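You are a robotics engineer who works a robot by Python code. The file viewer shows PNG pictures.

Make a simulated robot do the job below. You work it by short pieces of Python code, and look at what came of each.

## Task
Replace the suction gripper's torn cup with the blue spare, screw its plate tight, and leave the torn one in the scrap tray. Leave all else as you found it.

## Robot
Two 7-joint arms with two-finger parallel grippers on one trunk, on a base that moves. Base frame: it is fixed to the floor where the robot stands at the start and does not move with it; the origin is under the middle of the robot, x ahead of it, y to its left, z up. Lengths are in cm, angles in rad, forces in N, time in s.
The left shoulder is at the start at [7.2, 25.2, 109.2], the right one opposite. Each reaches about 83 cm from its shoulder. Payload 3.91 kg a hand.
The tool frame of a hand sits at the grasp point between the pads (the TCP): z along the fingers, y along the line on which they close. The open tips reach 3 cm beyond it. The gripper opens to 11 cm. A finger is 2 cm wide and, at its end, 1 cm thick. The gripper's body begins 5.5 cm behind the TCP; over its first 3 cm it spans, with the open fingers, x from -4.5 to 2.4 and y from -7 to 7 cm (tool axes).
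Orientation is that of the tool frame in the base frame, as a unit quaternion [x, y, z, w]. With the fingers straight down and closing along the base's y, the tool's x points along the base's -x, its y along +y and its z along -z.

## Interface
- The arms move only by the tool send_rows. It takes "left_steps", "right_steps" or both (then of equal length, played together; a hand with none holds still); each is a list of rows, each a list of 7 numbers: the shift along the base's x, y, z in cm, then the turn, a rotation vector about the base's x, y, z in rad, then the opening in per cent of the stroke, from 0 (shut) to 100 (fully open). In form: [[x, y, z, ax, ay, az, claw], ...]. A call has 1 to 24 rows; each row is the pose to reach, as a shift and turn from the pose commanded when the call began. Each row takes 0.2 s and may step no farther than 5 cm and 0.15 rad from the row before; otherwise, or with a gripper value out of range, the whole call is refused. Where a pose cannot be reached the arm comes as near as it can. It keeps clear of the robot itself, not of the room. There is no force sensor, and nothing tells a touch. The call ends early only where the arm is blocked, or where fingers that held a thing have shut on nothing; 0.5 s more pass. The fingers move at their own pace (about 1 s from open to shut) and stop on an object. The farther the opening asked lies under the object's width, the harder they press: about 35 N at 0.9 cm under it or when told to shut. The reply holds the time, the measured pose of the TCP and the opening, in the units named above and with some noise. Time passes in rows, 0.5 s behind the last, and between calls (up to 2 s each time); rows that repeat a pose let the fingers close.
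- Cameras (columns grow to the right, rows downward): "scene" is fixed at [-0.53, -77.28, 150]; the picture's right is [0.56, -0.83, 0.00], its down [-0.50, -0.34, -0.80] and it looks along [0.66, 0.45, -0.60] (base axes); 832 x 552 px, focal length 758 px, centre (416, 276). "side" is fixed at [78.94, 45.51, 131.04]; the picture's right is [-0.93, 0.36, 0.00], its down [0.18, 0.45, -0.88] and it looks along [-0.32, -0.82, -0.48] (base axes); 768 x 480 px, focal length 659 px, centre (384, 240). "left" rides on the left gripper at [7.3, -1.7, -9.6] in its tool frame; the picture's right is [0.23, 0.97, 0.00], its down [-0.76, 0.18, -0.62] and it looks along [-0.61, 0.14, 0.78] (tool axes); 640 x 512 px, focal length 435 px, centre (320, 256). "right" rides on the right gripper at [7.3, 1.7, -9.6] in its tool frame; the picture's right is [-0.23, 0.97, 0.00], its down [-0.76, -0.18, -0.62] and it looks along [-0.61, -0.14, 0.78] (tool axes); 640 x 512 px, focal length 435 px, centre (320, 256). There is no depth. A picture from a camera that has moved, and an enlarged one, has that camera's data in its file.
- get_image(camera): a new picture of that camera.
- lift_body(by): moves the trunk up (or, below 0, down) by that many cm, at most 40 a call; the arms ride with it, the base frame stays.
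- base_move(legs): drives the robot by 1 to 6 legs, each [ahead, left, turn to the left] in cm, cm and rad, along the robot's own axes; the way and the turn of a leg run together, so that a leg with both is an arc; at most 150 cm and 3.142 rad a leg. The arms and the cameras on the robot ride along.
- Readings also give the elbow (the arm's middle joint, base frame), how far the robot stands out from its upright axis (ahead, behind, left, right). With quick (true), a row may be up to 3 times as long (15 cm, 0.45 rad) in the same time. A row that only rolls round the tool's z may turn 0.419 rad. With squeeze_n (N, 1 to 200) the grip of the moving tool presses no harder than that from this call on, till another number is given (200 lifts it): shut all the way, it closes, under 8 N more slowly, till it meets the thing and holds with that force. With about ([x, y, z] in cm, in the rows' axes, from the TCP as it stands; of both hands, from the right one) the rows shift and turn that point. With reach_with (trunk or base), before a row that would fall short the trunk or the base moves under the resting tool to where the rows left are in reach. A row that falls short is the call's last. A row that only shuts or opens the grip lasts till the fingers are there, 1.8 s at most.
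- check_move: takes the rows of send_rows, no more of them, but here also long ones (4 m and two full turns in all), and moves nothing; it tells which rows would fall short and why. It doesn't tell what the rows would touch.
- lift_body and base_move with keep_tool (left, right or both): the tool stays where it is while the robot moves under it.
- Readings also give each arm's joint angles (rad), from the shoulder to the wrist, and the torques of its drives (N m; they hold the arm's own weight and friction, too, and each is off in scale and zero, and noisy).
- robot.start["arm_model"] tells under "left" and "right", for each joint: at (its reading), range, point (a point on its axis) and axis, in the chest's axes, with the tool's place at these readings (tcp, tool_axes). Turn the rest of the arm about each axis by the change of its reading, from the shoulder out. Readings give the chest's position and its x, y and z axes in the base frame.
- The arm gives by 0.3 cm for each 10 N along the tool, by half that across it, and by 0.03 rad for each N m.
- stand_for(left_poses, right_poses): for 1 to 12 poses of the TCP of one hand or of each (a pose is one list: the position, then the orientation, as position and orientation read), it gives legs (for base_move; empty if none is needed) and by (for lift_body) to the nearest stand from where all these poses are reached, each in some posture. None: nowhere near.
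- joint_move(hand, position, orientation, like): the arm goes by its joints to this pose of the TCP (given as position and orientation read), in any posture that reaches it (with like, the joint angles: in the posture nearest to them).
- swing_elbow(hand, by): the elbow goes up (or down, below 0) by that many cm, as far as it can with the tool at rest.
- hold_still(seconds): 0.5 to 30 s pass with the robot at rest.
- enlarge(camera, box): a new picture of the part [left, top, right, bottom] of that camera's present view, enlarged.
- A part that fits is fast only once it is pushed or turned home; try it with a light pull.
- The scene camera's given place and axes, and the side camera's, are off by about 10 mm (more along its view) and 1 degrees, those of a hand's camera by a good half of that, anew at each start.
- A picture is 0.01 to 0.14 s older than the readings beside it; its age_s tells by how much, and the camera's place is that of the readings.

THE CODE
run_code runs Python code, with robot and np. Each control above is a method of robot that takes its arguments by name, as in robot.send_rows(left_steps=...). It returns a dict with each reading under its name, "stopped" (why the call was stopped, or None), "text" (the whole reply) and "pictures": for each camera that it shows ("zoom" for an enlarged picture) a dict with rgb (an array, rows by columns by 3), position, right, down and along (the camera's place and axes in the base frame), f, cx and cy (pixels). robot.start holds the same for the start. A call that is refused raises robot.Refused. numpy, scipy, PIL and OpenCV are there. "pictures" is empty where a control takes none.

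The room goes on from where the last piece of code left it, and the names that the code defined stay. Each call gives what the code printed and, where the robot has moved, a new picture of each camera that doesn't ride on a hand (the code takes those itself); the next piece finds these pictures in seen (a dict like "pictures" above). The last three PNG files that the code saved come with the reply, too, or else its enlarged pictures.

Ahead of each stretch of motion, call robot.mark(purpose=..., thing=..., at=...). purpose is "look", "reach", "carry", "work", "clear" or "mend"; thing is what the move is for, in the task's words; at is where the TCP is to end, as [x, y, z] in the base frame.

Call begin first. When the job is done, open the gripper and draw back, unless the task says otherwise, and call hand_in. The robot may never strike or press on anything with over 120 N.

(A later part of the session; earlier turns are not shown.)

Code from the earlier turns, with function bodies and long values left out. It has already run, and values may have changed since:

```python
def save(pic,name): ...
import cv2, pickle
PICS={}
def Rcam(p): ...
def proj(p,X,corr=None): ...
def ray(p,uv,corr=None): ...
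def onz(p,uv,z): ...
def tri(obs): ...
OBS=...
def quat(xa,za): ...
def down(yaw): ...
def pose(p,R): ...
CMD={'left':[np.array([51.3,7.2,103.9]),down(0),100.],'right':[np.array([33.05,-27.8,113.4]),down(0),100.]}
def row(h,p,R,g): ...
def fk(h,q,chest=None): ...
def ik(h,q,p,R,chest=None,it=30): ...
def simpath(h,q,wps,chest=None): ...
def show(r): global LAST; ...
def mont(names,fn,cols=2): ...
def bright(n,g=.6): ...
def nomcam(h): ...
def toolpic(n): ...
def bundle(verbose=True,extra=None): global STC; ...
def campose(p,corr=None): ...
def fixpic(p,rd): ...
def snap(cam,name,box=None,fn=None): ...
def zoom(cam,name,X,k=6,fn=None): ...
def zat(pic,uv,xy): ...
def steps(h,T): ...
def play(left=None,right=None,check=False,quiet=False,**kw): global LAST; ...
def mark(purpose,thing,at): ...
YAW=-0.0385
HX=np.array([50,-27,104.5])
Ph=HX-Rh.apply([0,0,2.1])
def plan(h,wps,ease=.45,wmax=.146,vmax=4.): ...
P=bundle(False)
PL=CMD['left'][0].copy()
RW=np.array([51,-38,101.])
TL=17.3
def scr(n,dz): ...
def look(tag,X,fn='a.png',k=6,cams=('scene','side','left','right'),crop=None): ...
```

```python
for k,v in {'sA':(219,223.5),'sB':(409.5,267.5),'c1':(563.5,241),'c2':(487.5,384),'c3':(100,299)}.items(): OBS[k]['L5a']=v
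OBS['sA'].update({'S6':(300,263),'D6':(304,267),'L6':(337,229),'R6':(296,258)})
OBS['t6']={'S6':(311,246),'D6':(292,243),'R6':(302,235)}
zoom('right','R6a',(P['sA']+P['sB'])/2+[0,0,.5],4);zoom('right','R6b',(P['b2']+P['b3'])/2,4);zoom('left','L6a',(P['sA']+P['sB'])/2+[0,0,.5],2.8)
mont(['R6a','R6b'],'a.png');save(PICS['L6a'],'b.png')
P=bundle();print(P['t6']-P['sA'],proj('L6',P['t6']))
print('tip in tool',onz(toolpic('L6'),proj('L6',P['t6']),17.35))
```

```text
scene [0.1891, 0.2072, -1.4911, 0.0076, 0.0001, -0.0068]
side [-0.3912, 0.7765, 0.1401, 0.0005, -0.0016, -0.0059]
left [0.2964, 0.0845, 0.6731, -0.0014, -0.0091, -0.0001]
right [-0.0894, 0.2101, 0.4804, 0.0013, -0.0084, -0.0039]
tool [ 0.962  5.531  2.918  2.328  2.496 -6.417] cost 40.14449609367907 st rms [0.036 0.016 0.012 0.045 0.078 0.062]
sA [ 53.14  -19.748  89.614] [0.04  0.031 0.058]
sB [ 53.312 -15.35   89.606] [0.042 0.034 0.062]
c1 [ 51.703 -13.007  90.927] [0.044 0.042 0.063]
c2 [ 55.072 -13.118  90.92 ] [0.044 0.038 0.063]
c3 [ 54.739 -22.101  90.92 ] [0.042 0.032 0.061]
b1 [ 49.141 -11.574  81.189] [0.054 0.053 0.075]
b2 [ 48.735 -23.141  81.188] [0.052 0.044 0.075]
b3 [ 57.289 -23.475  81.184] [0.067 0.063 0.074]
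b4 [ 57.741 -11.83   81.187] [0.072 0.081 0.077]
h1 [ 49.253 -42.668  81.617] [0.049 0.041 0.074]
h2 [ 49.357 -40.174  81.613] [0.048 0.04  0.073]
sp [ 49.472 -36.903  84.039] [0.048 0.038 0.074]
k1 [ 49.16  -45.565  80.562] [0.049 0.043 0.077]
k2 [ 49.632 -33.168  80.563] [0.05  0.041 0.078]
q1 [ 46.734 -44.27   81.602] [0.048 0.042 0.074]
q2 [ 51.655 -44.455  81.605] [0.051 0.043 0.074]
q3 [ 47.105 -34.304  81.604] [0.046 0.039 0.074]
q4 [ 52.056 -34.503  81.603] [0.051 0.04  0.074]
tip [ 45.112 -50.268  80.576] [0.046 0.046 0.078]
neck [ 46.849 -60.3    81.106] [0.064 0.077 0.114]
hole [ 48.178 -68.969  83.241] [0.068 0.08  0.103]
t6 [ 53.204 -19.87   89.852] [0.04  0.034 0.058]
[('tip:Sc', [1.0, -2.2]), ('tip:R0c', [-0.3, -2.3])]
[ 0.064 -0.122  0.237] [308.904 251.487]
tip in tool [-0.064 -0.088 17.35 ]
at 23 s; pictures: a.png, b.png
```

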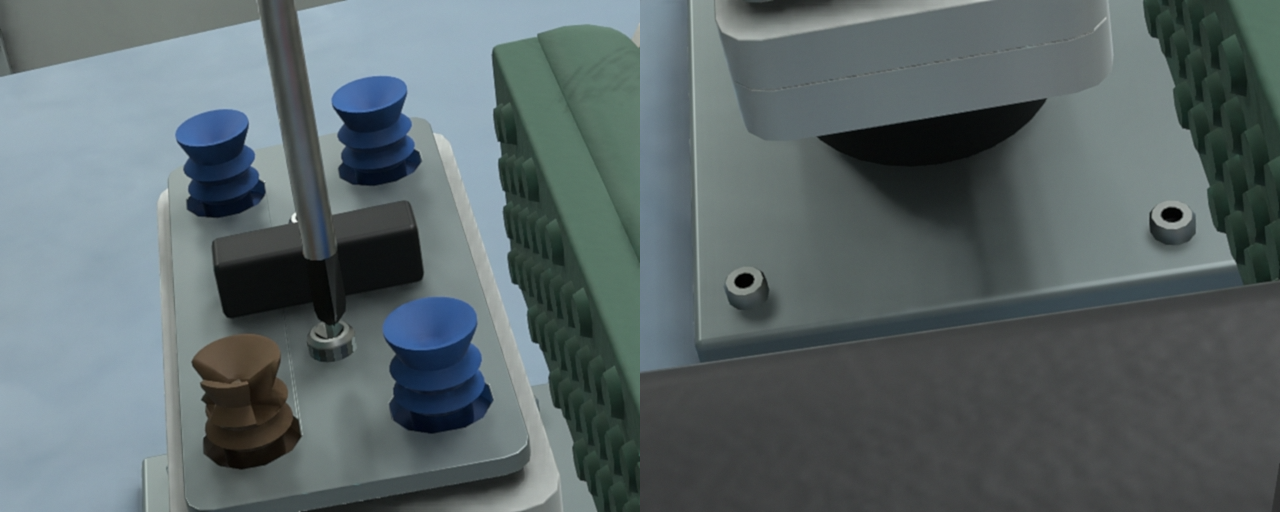

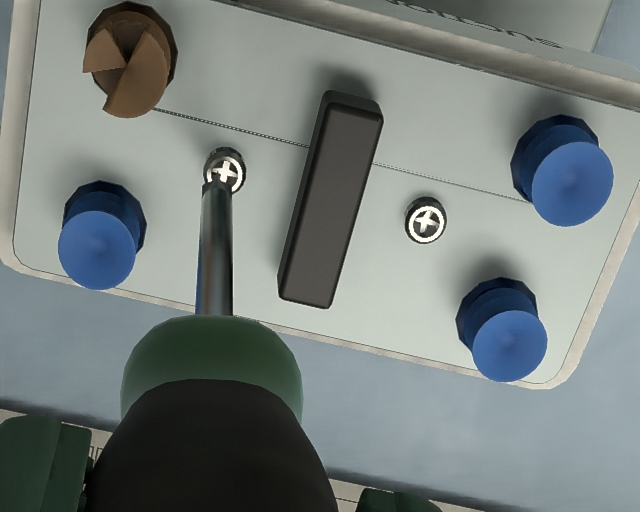

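```python
for k,v in {'c1':(212.5,129.5),'c2':(369.5,96),'c3':(430.5,321)}.items(): OBS[k]['R6a']=v
OBS['b2']['R6b']=(104.5,280.5);OBS['b3']['R6b']=(531.5,214.5)
for k,v in {'sB':(426,223),'c1':(572.5,183.5),'c2':(509.5,346),'c3':(97.5,250)}.items(): OBS[k]['L6a']=v
P=bundle(False);print(P['sA'],P['sB'],P['h1'])
TIP=np.array([-.064,-.088,17.35])
SC={'A':np.array([53.166,-19.753,89.633])};SC['B']=SC['A']+P['sB']-P['sA']
def drv(s,dz,ang):
    R=down(YAW+ang);return (SC[s]+[0,0,dz]-R.apply(TIP),R,0.)
mark('work','first screw',drv('A',-.5,0)[0])
play(left=[drv('A',dz,0) for dz in(.15,-.1,-.35,-.5)])
look('7',P['sA']+[0,0,.3],crop=2)
```

```text
[ 53.13  -19.738  89.634] [ 53.302 -15.342  89.62 ] [ 49.231 -42.665  81.645]
t 23.5 left [53.09, -19.62, 106.76] err [-0.015  0.043  0.277] [-0.002 -0.002  0.001] w 2.88 
  q [2.447, 0.099, -1.545, 1.349, -1.244, 1.7, -1.902] tq [14.98, 3.93, 6.93, 0.09, 0.0, -0.35, -0.02]
{"left joints allow a turn about the tool's z of": [1.047, -5.236]}
at 24 s; pictures: scene, side, a.png
```

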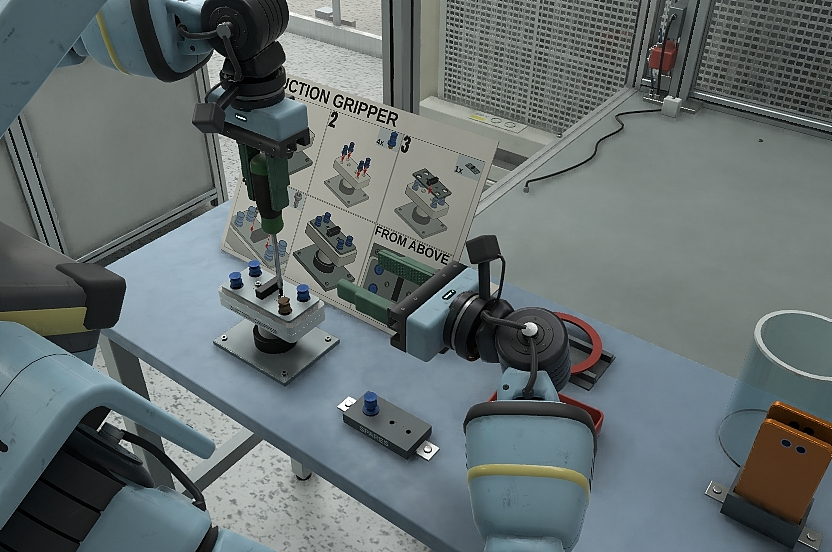

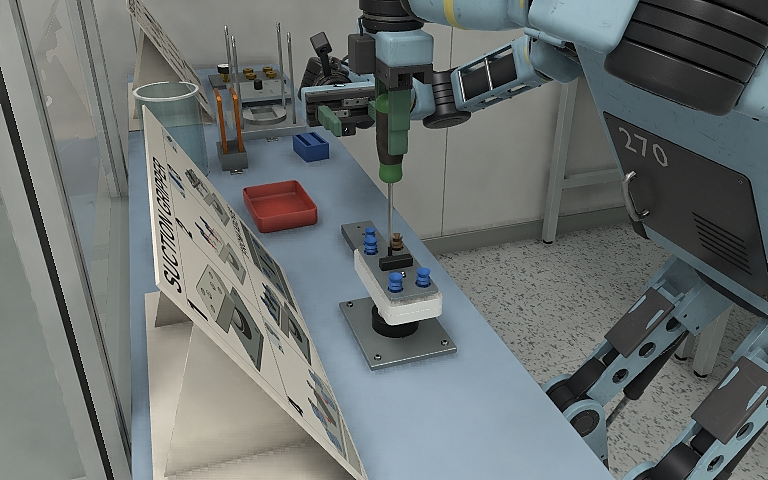

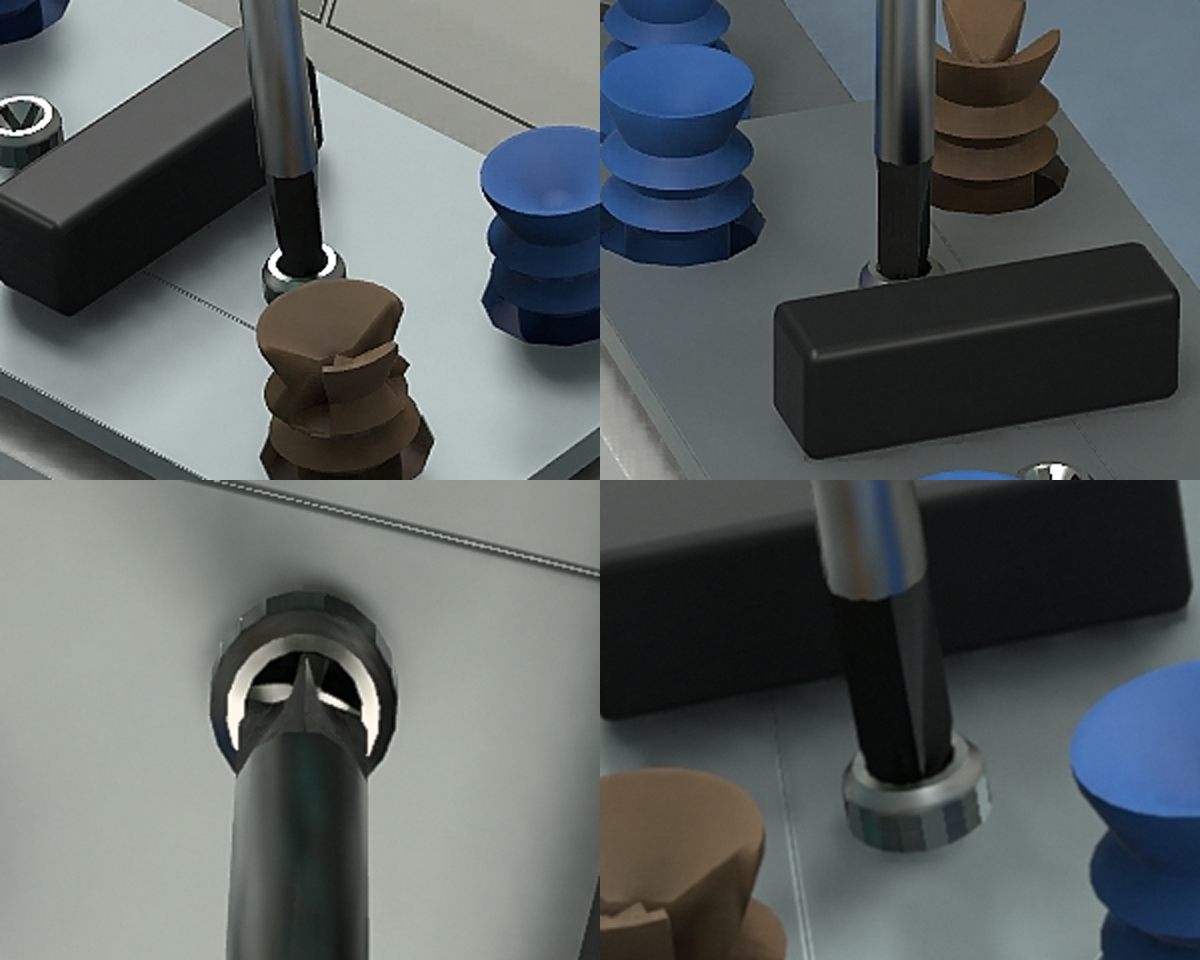

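```python
play(left=[drv('A',-.65,0)]+[drv('A',-.65,a) for a in np.linspace(0,np.pi/4,7)[1:]])
look('8',P['sA']+[0,0,.3],crop=2)
```

```text
t 25.3 left [53.06, -19.65, 106.77] err [0.001 0.082 0.437] [ 0.     0.    -0.002] w 2.88 
  q [2.501, 0.098, -1.621, 1.349, -1.176, 1.646, -1.141] tq [14.9, 4.38, 5.66, -0.17, -0.07, -0.17, -0.05]
{"left joints allow a turn about the tool's z of": [1.92, -4.363]}
at 25 s; pictures: scene, side, a.png
```

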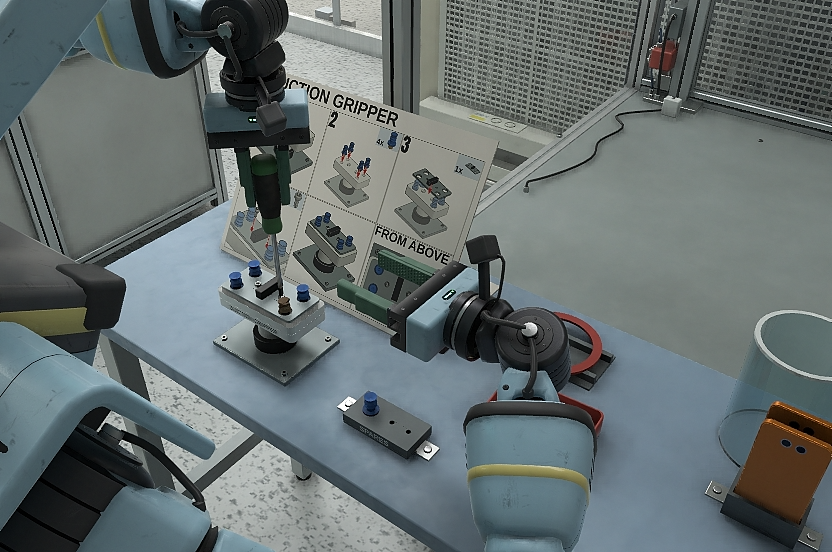

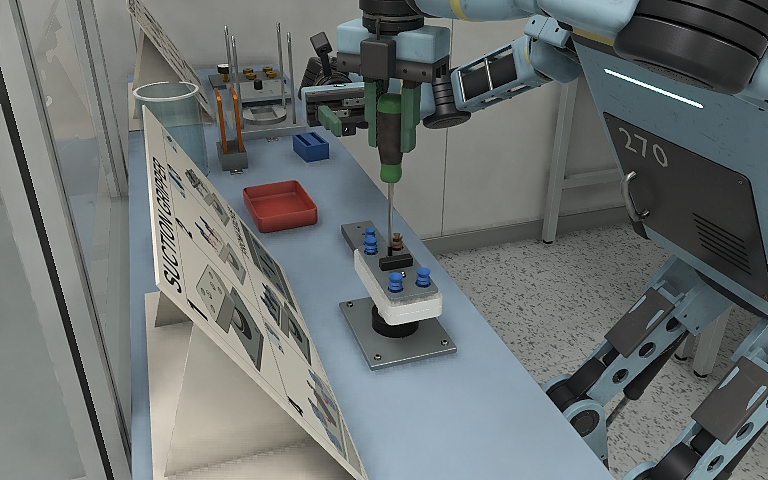

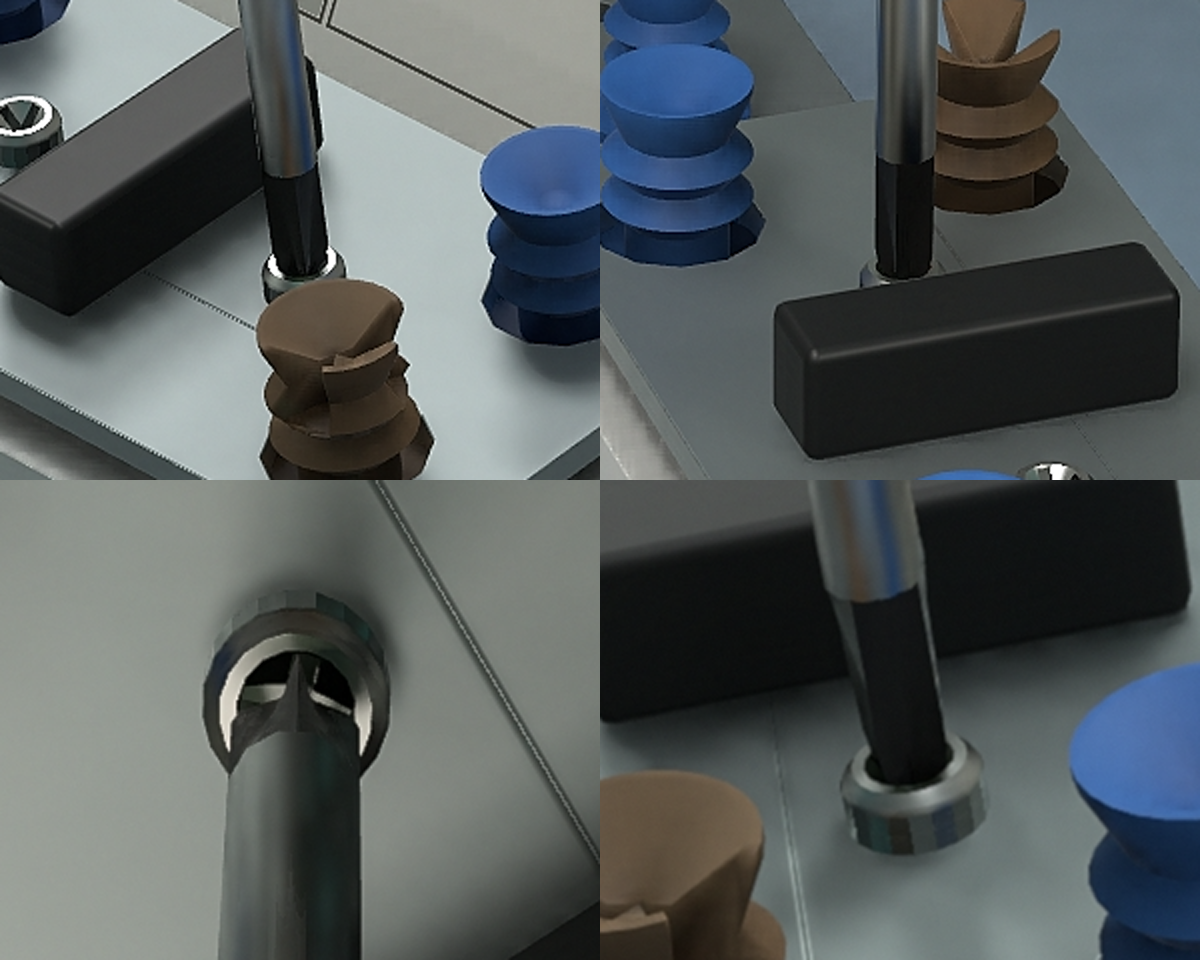

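```python
T=[drv('A',z,a) for z,a in zip(np.linspace(-.6,-.42,10),np.linspace(np.pi/4,1.5*np.pi,11)[1:])]
try: play(left=T)
except robot.Refused as e: print('refused',e)
look('9',P['sA']+[0,0,.3],crop=2)
```

```text
t 27.7 left [53.31, -19.68, 106.63] err [0.054 0.012 0.067] [-0.001  0.001 -0.004] w 2.88 
  q [2.827, -0.005, -2.103, 1.337, -0.716, 1.351, 2.562] tq [14.82, 6.01, 5.65, -3.33, 0.09, -0.2, -0.1]
{"left joints allow a turn about the tool's z of": [5.76, -0.524]}
at 28 s; pictures: scene, side, a.png
```

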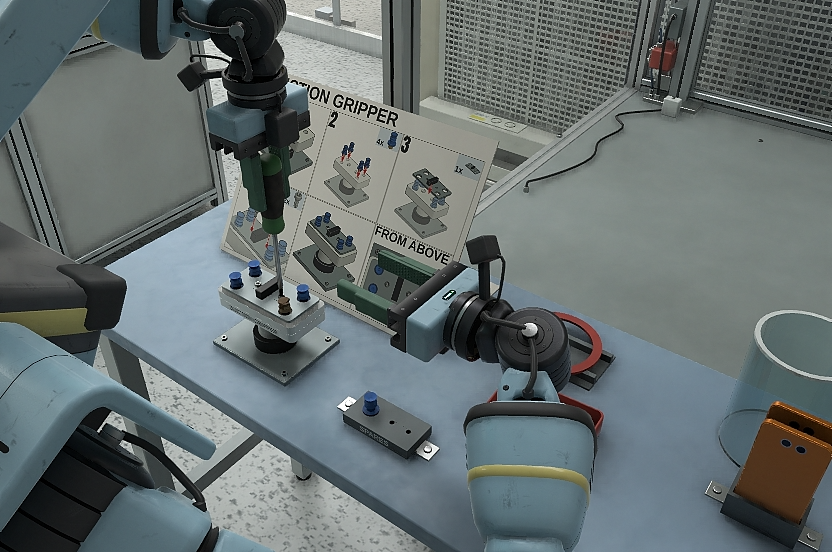

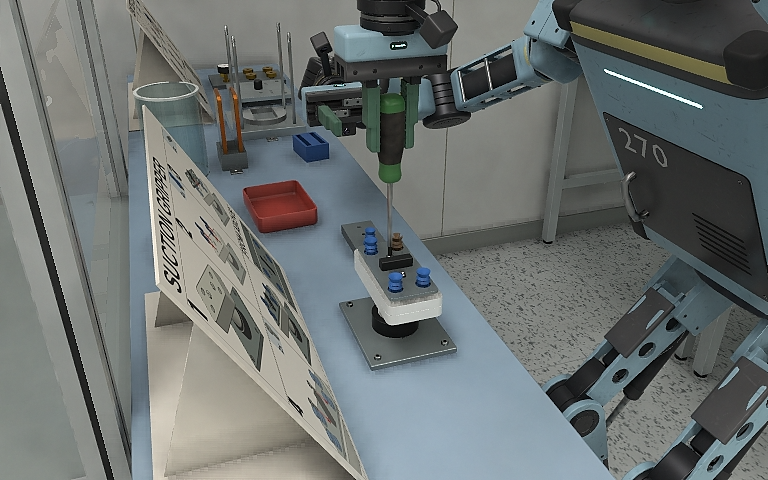

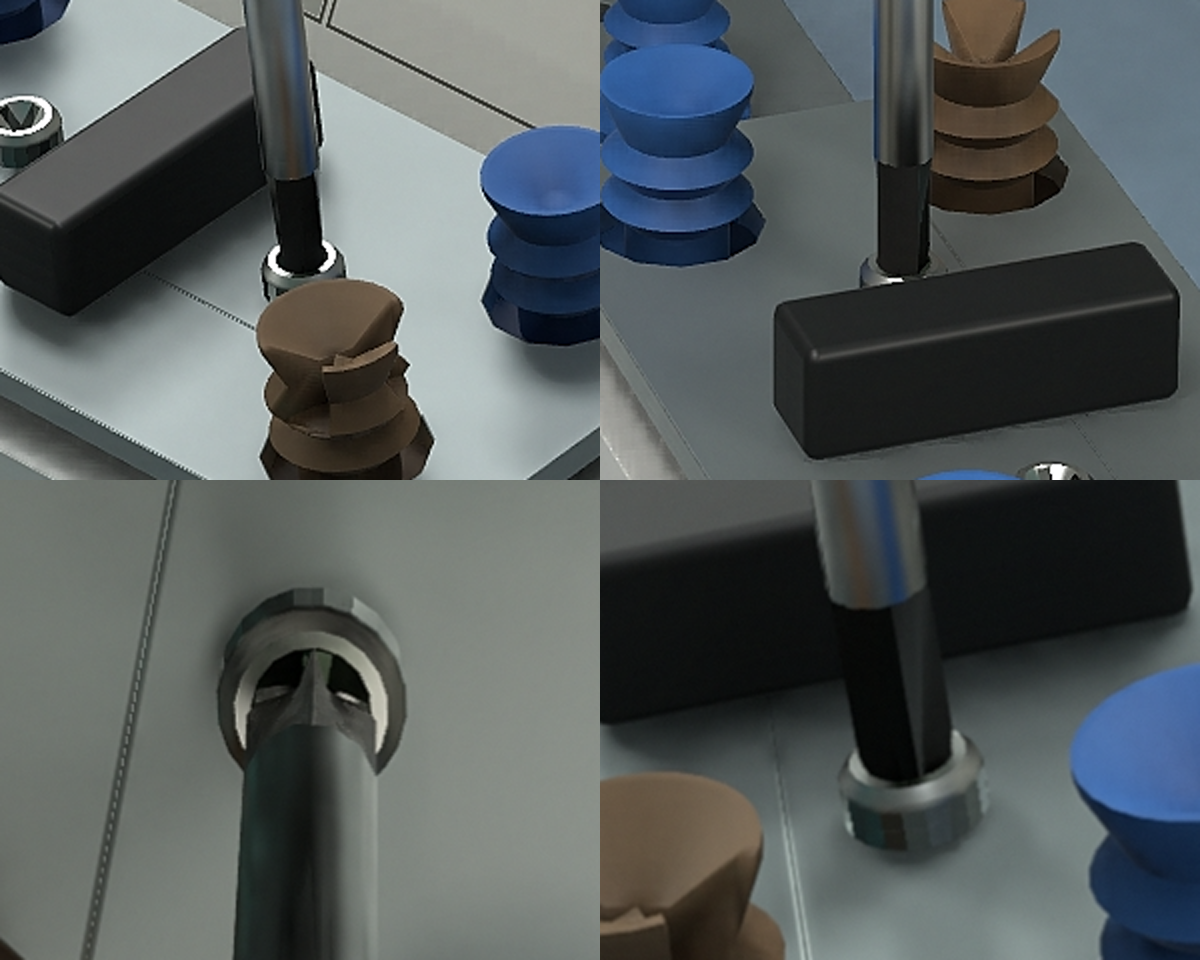

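```python
def rewarp(src,dst):
    a,b=PICS[src],PICS[dst];s=b['f']/a['f']
    M=np.array([[s,0,b['cx']-.5-s*(a['cx']-.5)],[0,s,b['cy']-.5-s*(a['cy']-.5)]]);return cv2.warpAffine(a['rgb'],M,b['rgb'].shape[1::-1],flags=cv2.INTER_CUBIC)
def big(im,box,k): return cv2.resize(im[box[1]:box[3],box[0]:box[2]],None,fx=k,fy=k,interpolation=cv2.INTER_CUBIC)
mont([big(rewarp(n,'R9'),(205,90,405,410),2) for n in('R7','R8','R9')],'a.png',3)
mont([big(PICS[n]['rgb'],(230,40,400,380),3) for n in('L5','_left')],'b.png')
```

```text
at 28 s; pictures: a.png, b.png
```

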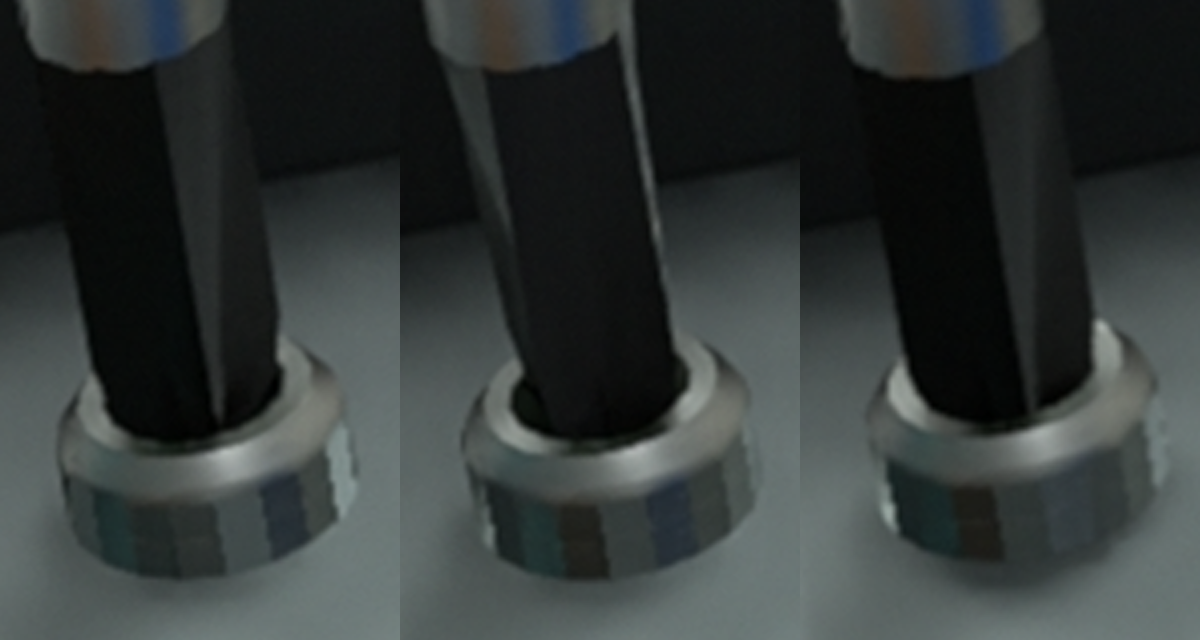

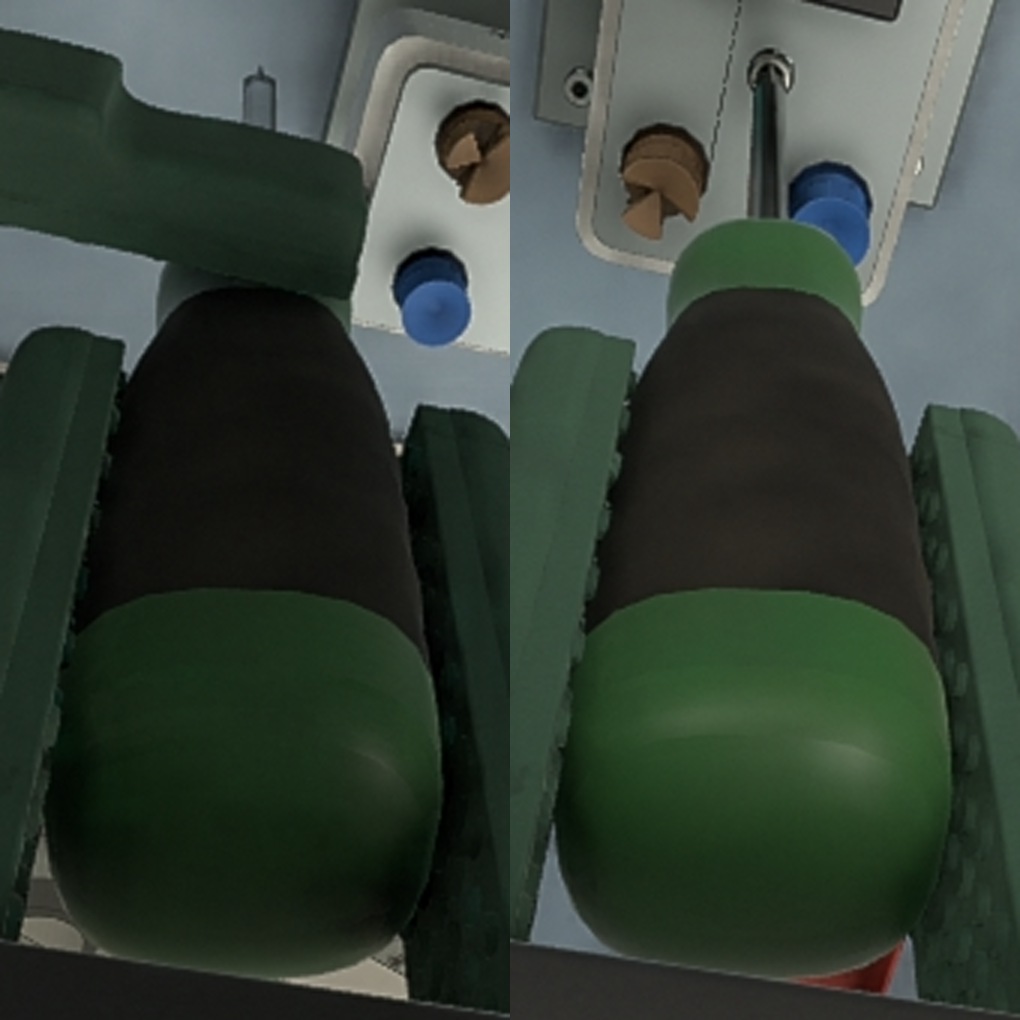

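```python
Q=1.5*np.pi
def reset(s,h,a0,a1):   # lift the tip clear of the head (top at h) and roll from a0 to a1
    return [drv(s,h+.1,a0),drv(s,h+.25,a0+.03*(a1-a0))]+[drv(s,h+.25,a) for a in np.linspace(a0+.03*(a1-a0),a1,12)[1:]]
def stroke(s,h0,h1,a0,a1,press=.55,n=12):
    return [drv(s,h0-.1,a0),drv(s,h0-press,a0)]+[drv(s,z-press,a) for z,a in zip(np.linspace(h0,h1,n+1)[1:],np.linspace(a0,a1,n+1)[1:])]
play(left=reset('A',.06,Q,0))
look('10',P['sA']+[0,0,.3],'a.png',crop=2)
```

```text
t 30.7 left [53.17, -19.59, 107.27] err [ 0.065  0.073 -0.023] [-0.004 -0.002 -0.005] w 2.88 
  q [2.402, 0.093, -1.463, 1.339, -1.304, 1.763, -1.897] tq [18.44, 3.68, 9.43, -0.54, 0.2, -0.01, -0.08]
{"left joints allow a turn about the tool's z of": [1.047, -5.236]}
at 31 s; pictures: scene, side, a.png
```

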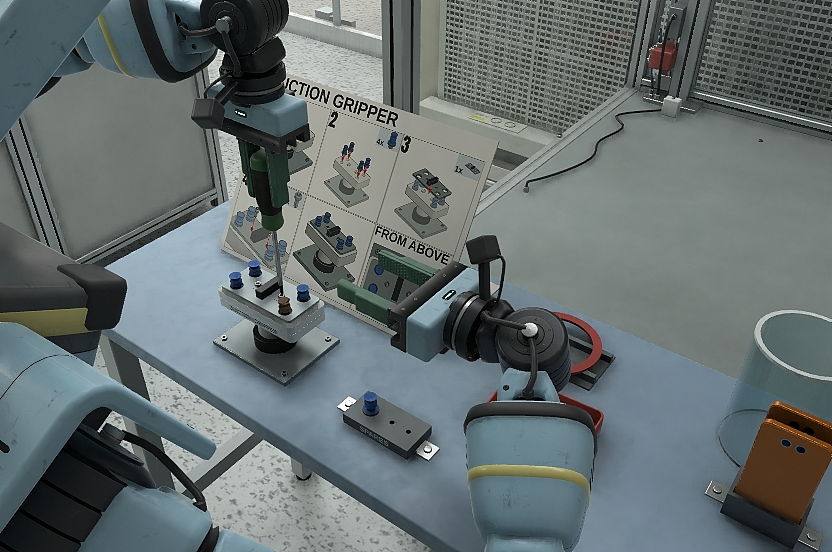

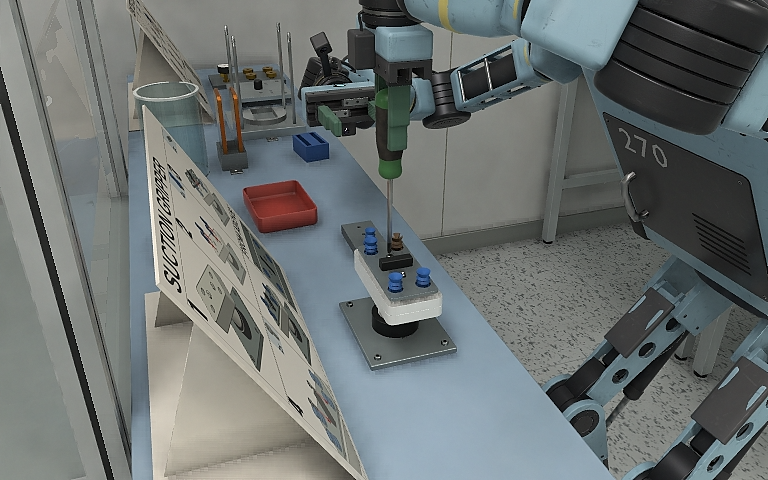

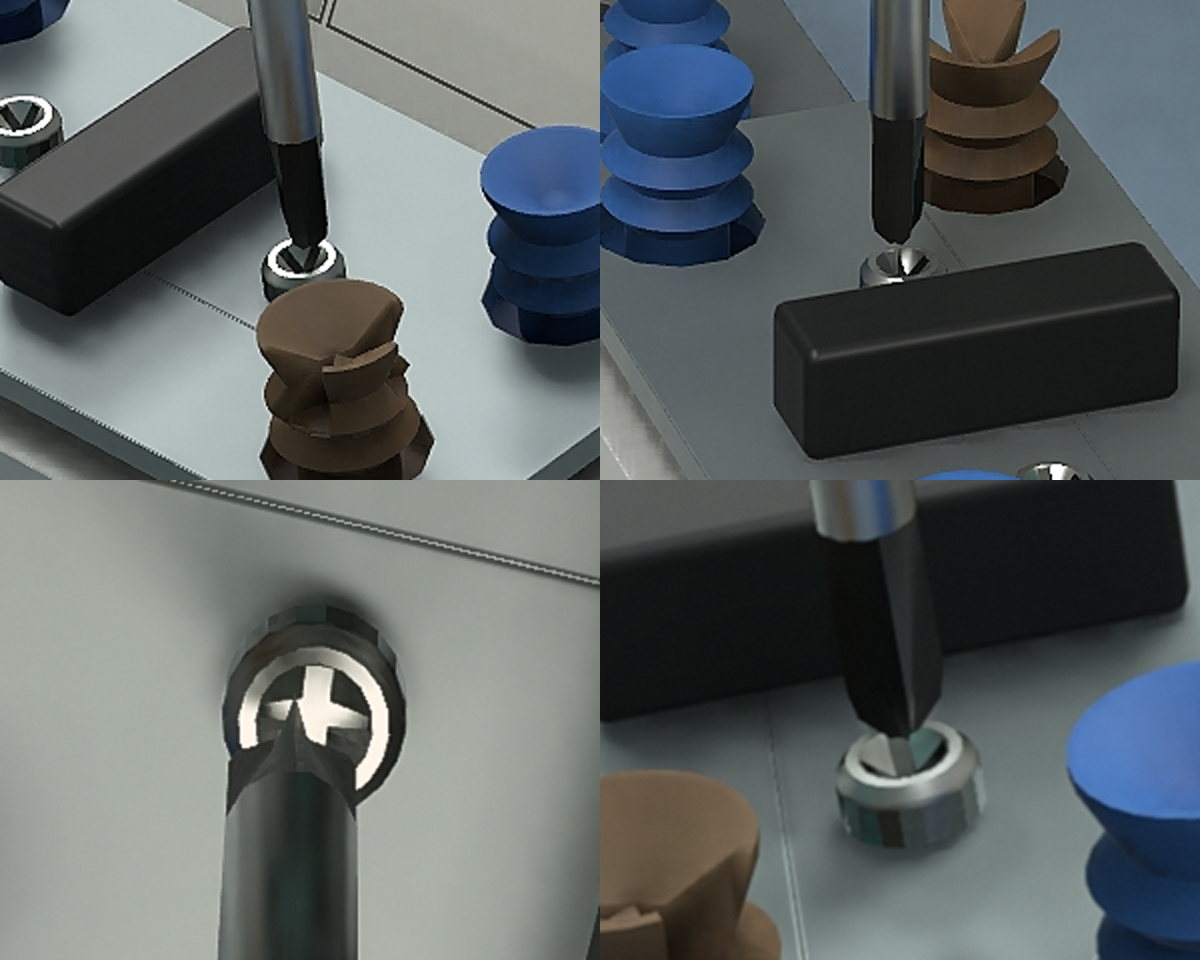

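```python
def stroke(s,h0,h1,a0,a1,press=.55,n=12,off=(-.02,.06,0)):
    T=[drv(s,h0-.05,a0),drv(s,h0-press,a0)]
    T=[(p+off,R,g) for p,R,g in T]
    return T+[drv(s,z-press,a) for z,a in zip(np.linspace(h0,h1,n+1)[1:],np.linspace(a0,a1,n+1)[1:])]
def strip(tags,fn='b.png',cams='RL'):
    mont([PICS[c+t]['rgb'][40:440,150:450] for c in cams for t in tags],fn,len(tags))
play(left=stroke('A',.06,.12,0,Q));look('11',P['sA']+[0,0,.3],'a.png',crop=2)
play(left=reset('A',.12,Q,0));look('12',P['sA']+[0,0,.3],'a.png',crop=2)
strip(['9','10','11','12'])
```

```text
t 33.8 left [53.13, -19.7, 106.83] err [-0.126 -0.008  0.277] [-0.003  0.     0.002] w 2.88 
  q [2.768, 0.03, -2.007, 1.34, -0.817, 1.401, 2.623] tq [15.29, 5.32, 5.83, -2.87, 0.12, -0.06, -0.05]
{"left joints allow a turn about the tool's z of": [5.76, -0.524]}
t 36.9 left [53.03, -19.62, 107.3] err [-0.075  0.043 -0.053] [-0.    -0.002 -0.003] w 2.88 
  q [2.386, 0.089, -1.438, 1.339, -1.326, 1.785, -1.89] tq [19.19, 4.46, 9.32, -0.04, -0.01, -0.12, -0.06]
{"left joints allow a turn about the tool's z of": [1.047, -5.236]}
at 37 s; pictures: scene, side, a.png, b.png
```

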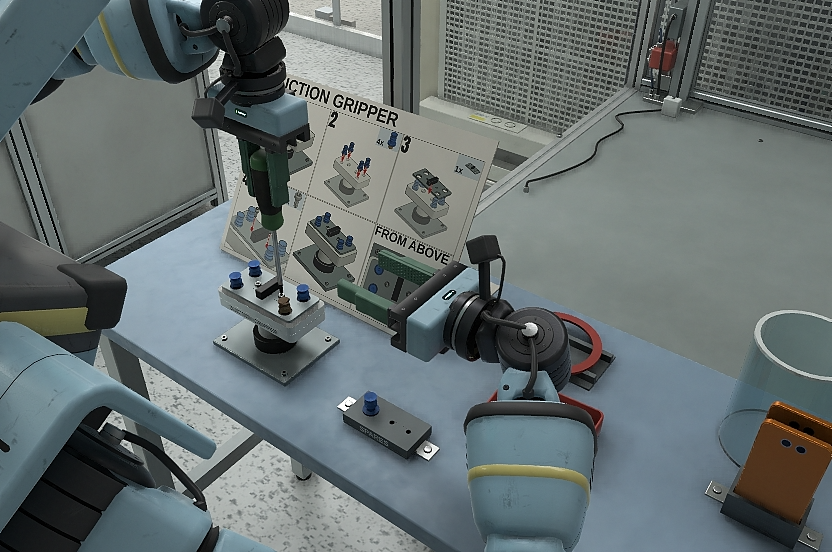

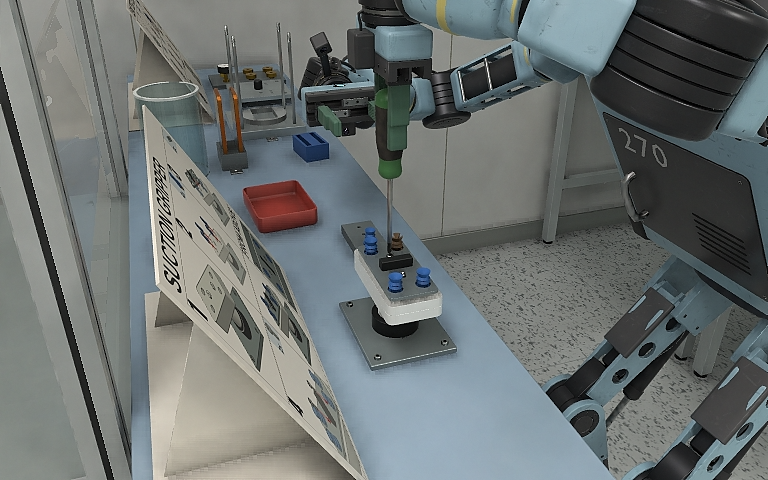

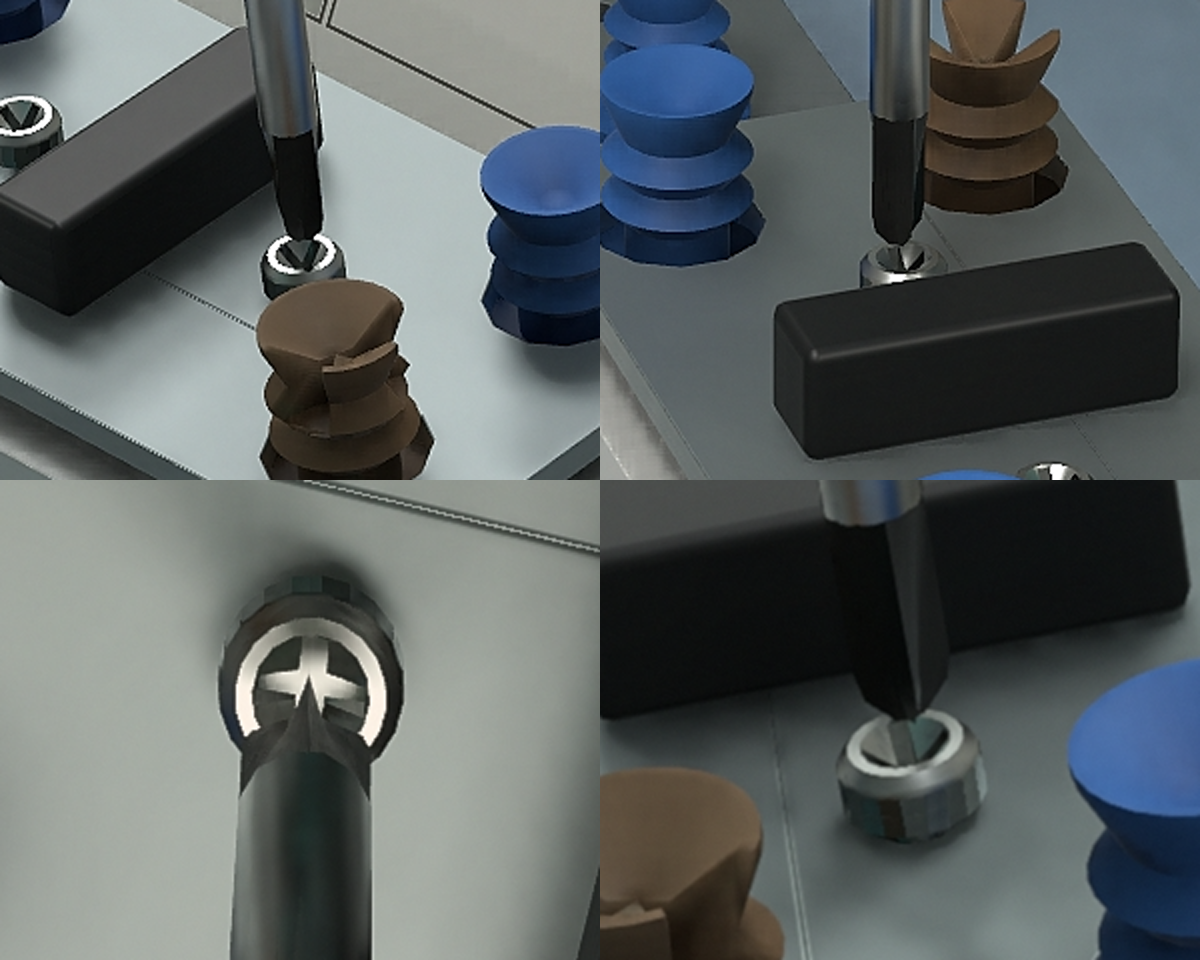

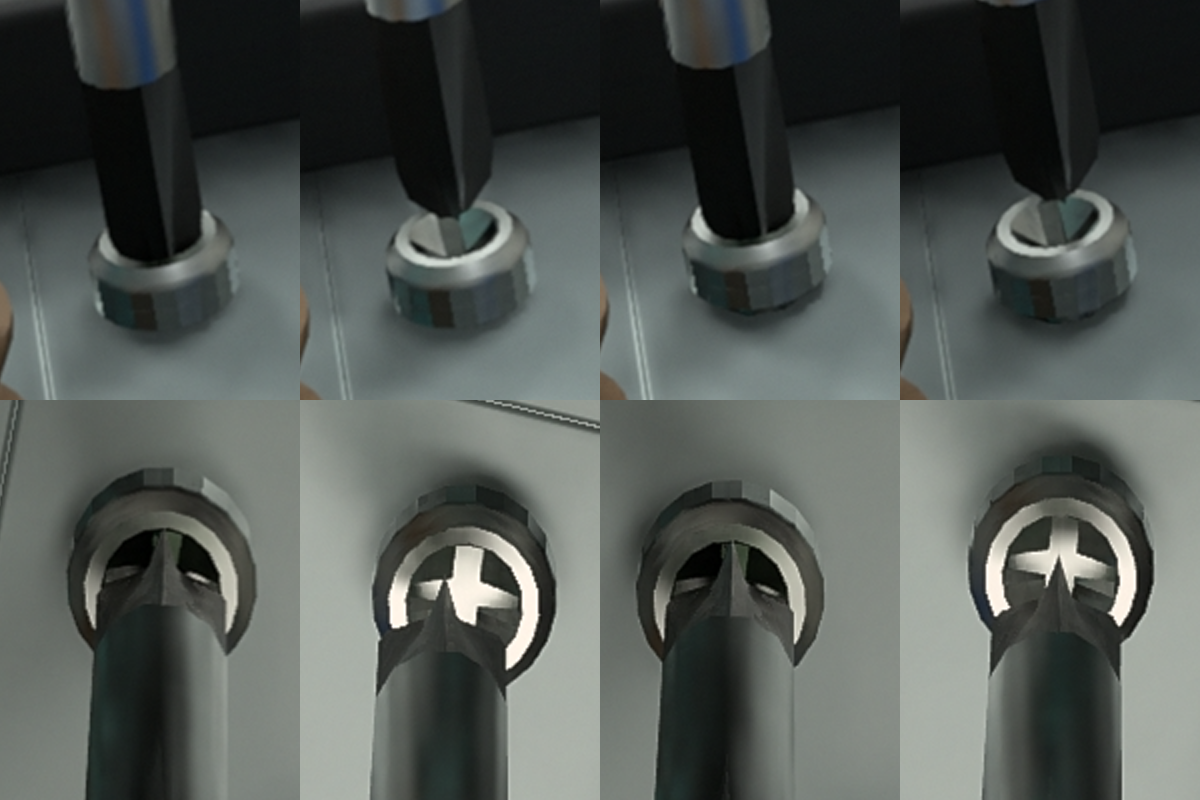

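```python
def tm(ref,cur,box,m=(25,110)):
    a=cv2.cvtColor(PICS[ref]['rgb'],cv2.COLOR_RGB2GRAY).astype(np.float32);b=cv2.cvtColor(rewarp(cur,ref),cv2.COLOR_RGB2GRAY).astype(np.float32)
    l,t,r_,bo=box;L_,T_=max(l-m[0],0),max(t-m[1],0)
    c=cv2.matchTemplate(b[T_:bo+m[1]//3+10,L_:r_+m[0]],a[t:bo,l:r_],cv2.TM_CCOEFF_NORMED);_,s,_,(x,y)=cv2.minMaxLoc(c)
    return np.array([x+L_-l,y+T_-t]),s
def riseA(tag):
    d,s=tm('R10','R'+tag,(232,292,390,345));d0,s0=tm('R10','R'+tag,(450,200,560,380),(15,15))
    k=proj('R10',P['sA']+[0,0,.2])-proj('R10',P['sA']);return round(.06+.2*(d-d0)@k/(k@k),3),d,d0,round(s,2)
print([riseA(t) for t in('6','7','9','11','12')])
play(left=stroke('A',.12,.18,0,Q,off=(-.01,.03,0)));look('13',P['sA']+[0,0,.3],'a.png',crop=2)
play(left=reset('A',.18,Q,0));look('14',P['sA']+[0,0,.3],'a.png',crop=2)
print([riseA(t) for t in('13','14')])
```

```text
[(np.float64(0.008), array([-11,   8]), array([-12,   1]), 0.95), (np.float64(-0.048), array([-4, 18]), array([-3,  3]), 0.71), (np.float64(0.012), array([7, 7]), array([4, 1]), 0.71), (np.float64(0.076), array([ 8, -2]), array([9, 0]), 0.76), (np.float64(0.121), array([-5, -8]), array([-3,  0]), 0.97)]
t 40.2 left [53.23, -19.64, 106.87] err [-0.026  0.052  0.257] [-0.003  0.003  0.002] w 2.88 
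  q [2.74, 0.042, -1.967, 1.337, -0.855, 1.429, 2.642] tq [15.82, 5.98, 5.94, -2.05, 0.09, -0.23, -0.03]
{"left joints allow a turn about the tool's z of": [5.76, -0.524]}
t 43.3 left [53.14, -19.56, 107.36] err [ 0.035  0.103 -0.053] [-0.004  0.    -0.005] w 2.88 
  q [2.377, 0.089, -1.424, 1.339, -1.333, 1.792, -1.89] tq [18.25, 3.84, 9.2, -0.1, 0.0, -0.14, -0.08]
{"left joints allow a turn about the tool's z of": [1.047, -5.236]}
[(np.float64(0.127), array([  1, -10]), array([ 2, -1]), 0.78), (np.float64(0.181), array([ -6, -16]), array([-3,  0]), 0.98)]
at 43 s; pictures: scene, side, a.png
```

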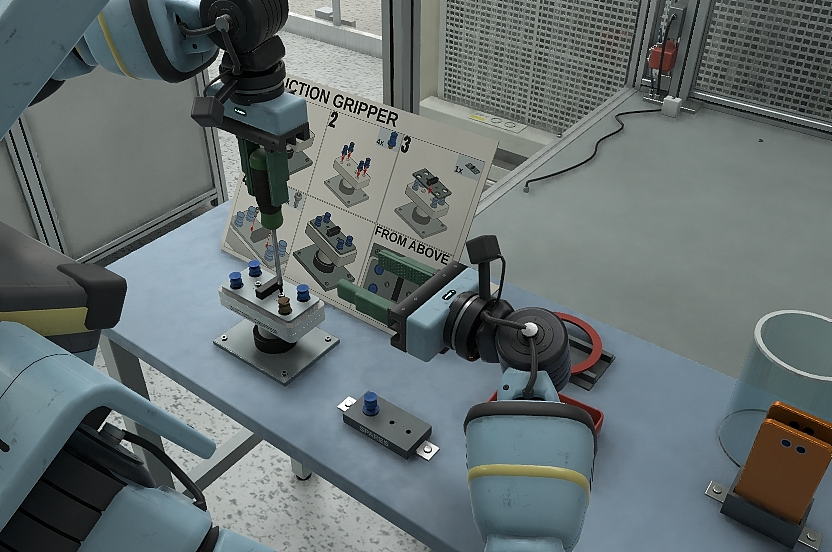

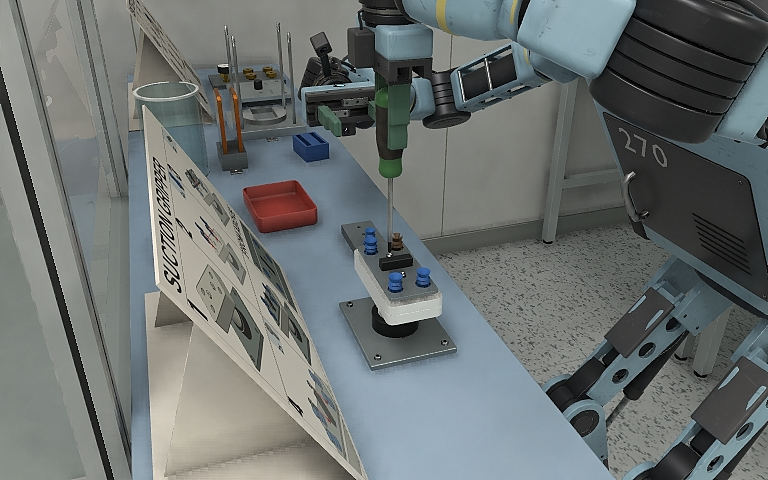

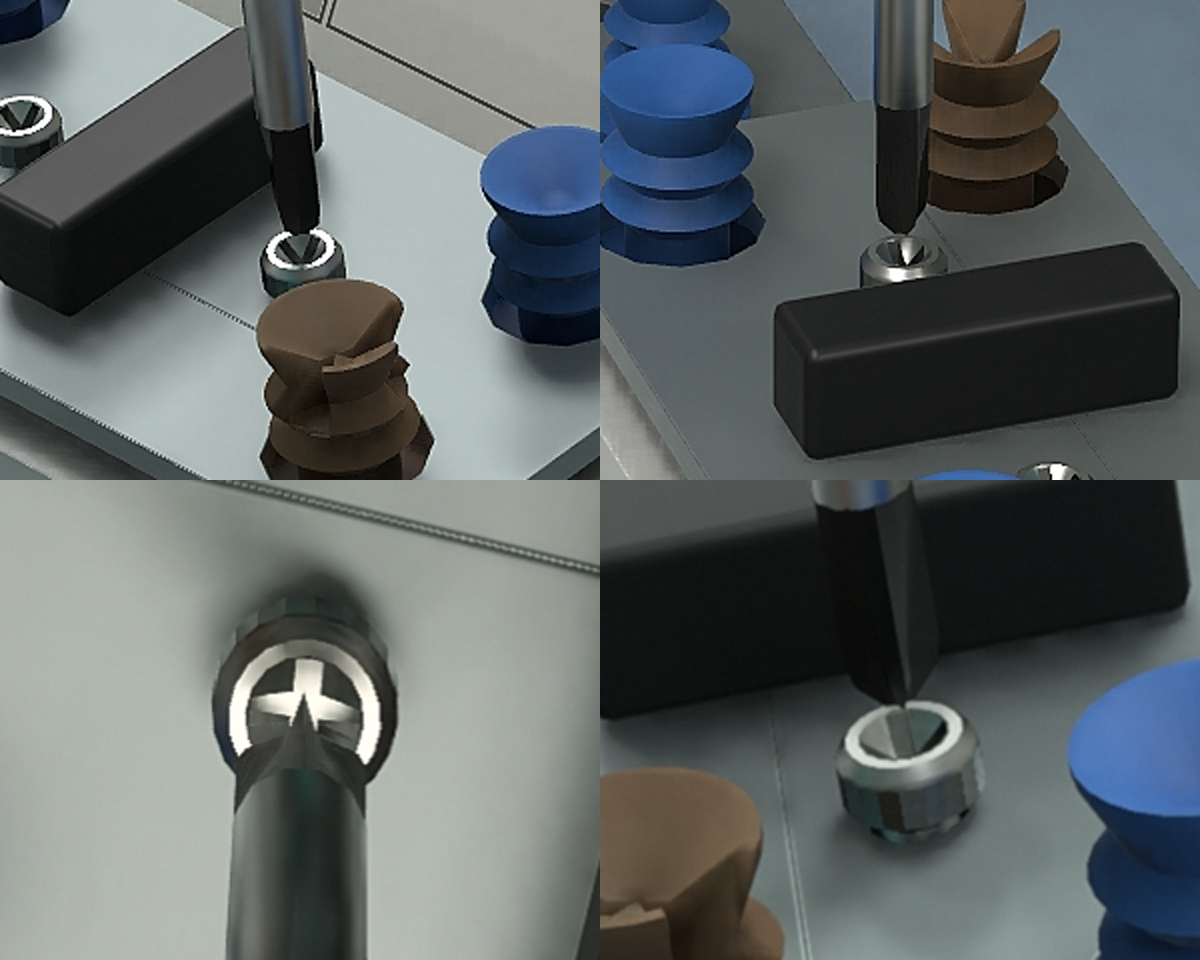

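```python
def riseAin(tag):
    d,s=tm('R9','R'+tag,(236,298,394,350));d0,s0=tm('R9','R'+tag,(450,200,560,380),(15,15))
    k=proj('R9',P['sA']+[0,0,.2])-proj('R9',P['sA']);return round(float(.06+.2*(d-d0)@k/(k@k)),3),d,d0,round(s,2)
print([riseAin(t) for t in('11','13')])
h=.18
for i in range(4,7):
    play(left=stroke('A',h,h+.06,0,Q,off=(-.01,.02,0)));look('a%di'%i,P['sA']+[0,0,.3],'a.png',crop=2)
    m=riseAin('a%di'%i);print(i,'in',m)
    if abs(m[0]-h-.06)>.02: break
    h+=.06
    play(left=reset('A',h,Q,0));look('a%do'%i,P['sA']+[0,0,.3],'b.png',crop=2)
    m=riseA('a%do'%i);print(i,'out',m)
    if abs(m[0]-h)>.02 or m[3]<.9: break
```

```text
[(0.122, array([ 2, -9]), array([ 5, -1]), 0.97), (0.182, array([ -6, -17]), array([-2, -1]), 0.96)]
t 46.5 left [53.22, -19.62, 106.86] err [-0.036  0.072  0.187] [-0.001  0.001 -0.001] w 2.88 
  q [2.726, 0.047, -1.944, 1.339, -0.878, 1.44, 2.653] tq [15.53, 5.84, 6.42, -2.19, 0.26, -0.24, -0.03]
{"left joints allow a turn about the tool's z of": [5.76, -0.524]}
4 in (0.236, array([ -3, -26]), array([ 3, -3]), 0.96)
t 49.6 left [53.21, -19.63, 107.36] err [ 0.105  0.033 -0.113] [-0.006  0.    -0.003] w 2.88 
  q [2.377, 0.091, -1.424, 1.339, -1.333, 1.789, -1.89] tq [19.1, 3.56, 9.36, 0.08, 0.01, -0.05, -0.08]
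{"left joints allow a turn about the tool's z of": [1.047, -5.236]}
4 out (np.float64(0.24), array([ -9, -28]), array([-5, -4]), 0.98)
t 52.8 left [53.24, -19.57, 106.85] err [-0.016  0.122  0.117] [-0.004  0.001  0.005] w 2.88 
  q [2.714, 0.052, -1.927, 1.339, -0.894, 1.45, 2.667] tq [15.08, 5.78, 6.19, -2.44, -0.12, -0.09, -0.04]
{"left joints allow a turn about the tool's z of": [5.76, -0.524]}
5 in (0.297, array([ -7, -31]), array([1, 0]), 0.94)
t 55.7 left [53.12, -19.53, 107.37] err [ 0.015  0.133 -0.163] [-0.    -0.006  0.001] w 2.88 
  q [2.367, 0.089, -1.407, 1.342, -1.353, 1.805, -1.88] tq [19.21, 3.64, 9.05, -0.3, 0.09, -0.01, -0.07]
{"left joints allow a turn about the tool's z of": [1.047, -5.236]}
5 out (np.float64(0.293), array([ -8, -32]), array([-3, -1]), 0.95)
t 58.9 left [53.2, -19.58, 106.97] err [-0.056  0.112  0.177] [-0.006  0.003  0.005] w 2.88 
  q [2.765, 0.033, -2.0, 1.337, -0.819, 1.408, 2.625] tq [15.64, 5.56, 5.53, -2.51, -0.31, -0.23, -0.04]
{"left joints allow a turn about the tool's z of": [5.76, -0.524]}
6 in (0.312, array([ -4, -33]), array([-1,  1]), 0.93)
at 59 s; pictures: scene, side, b.png, a.png
```

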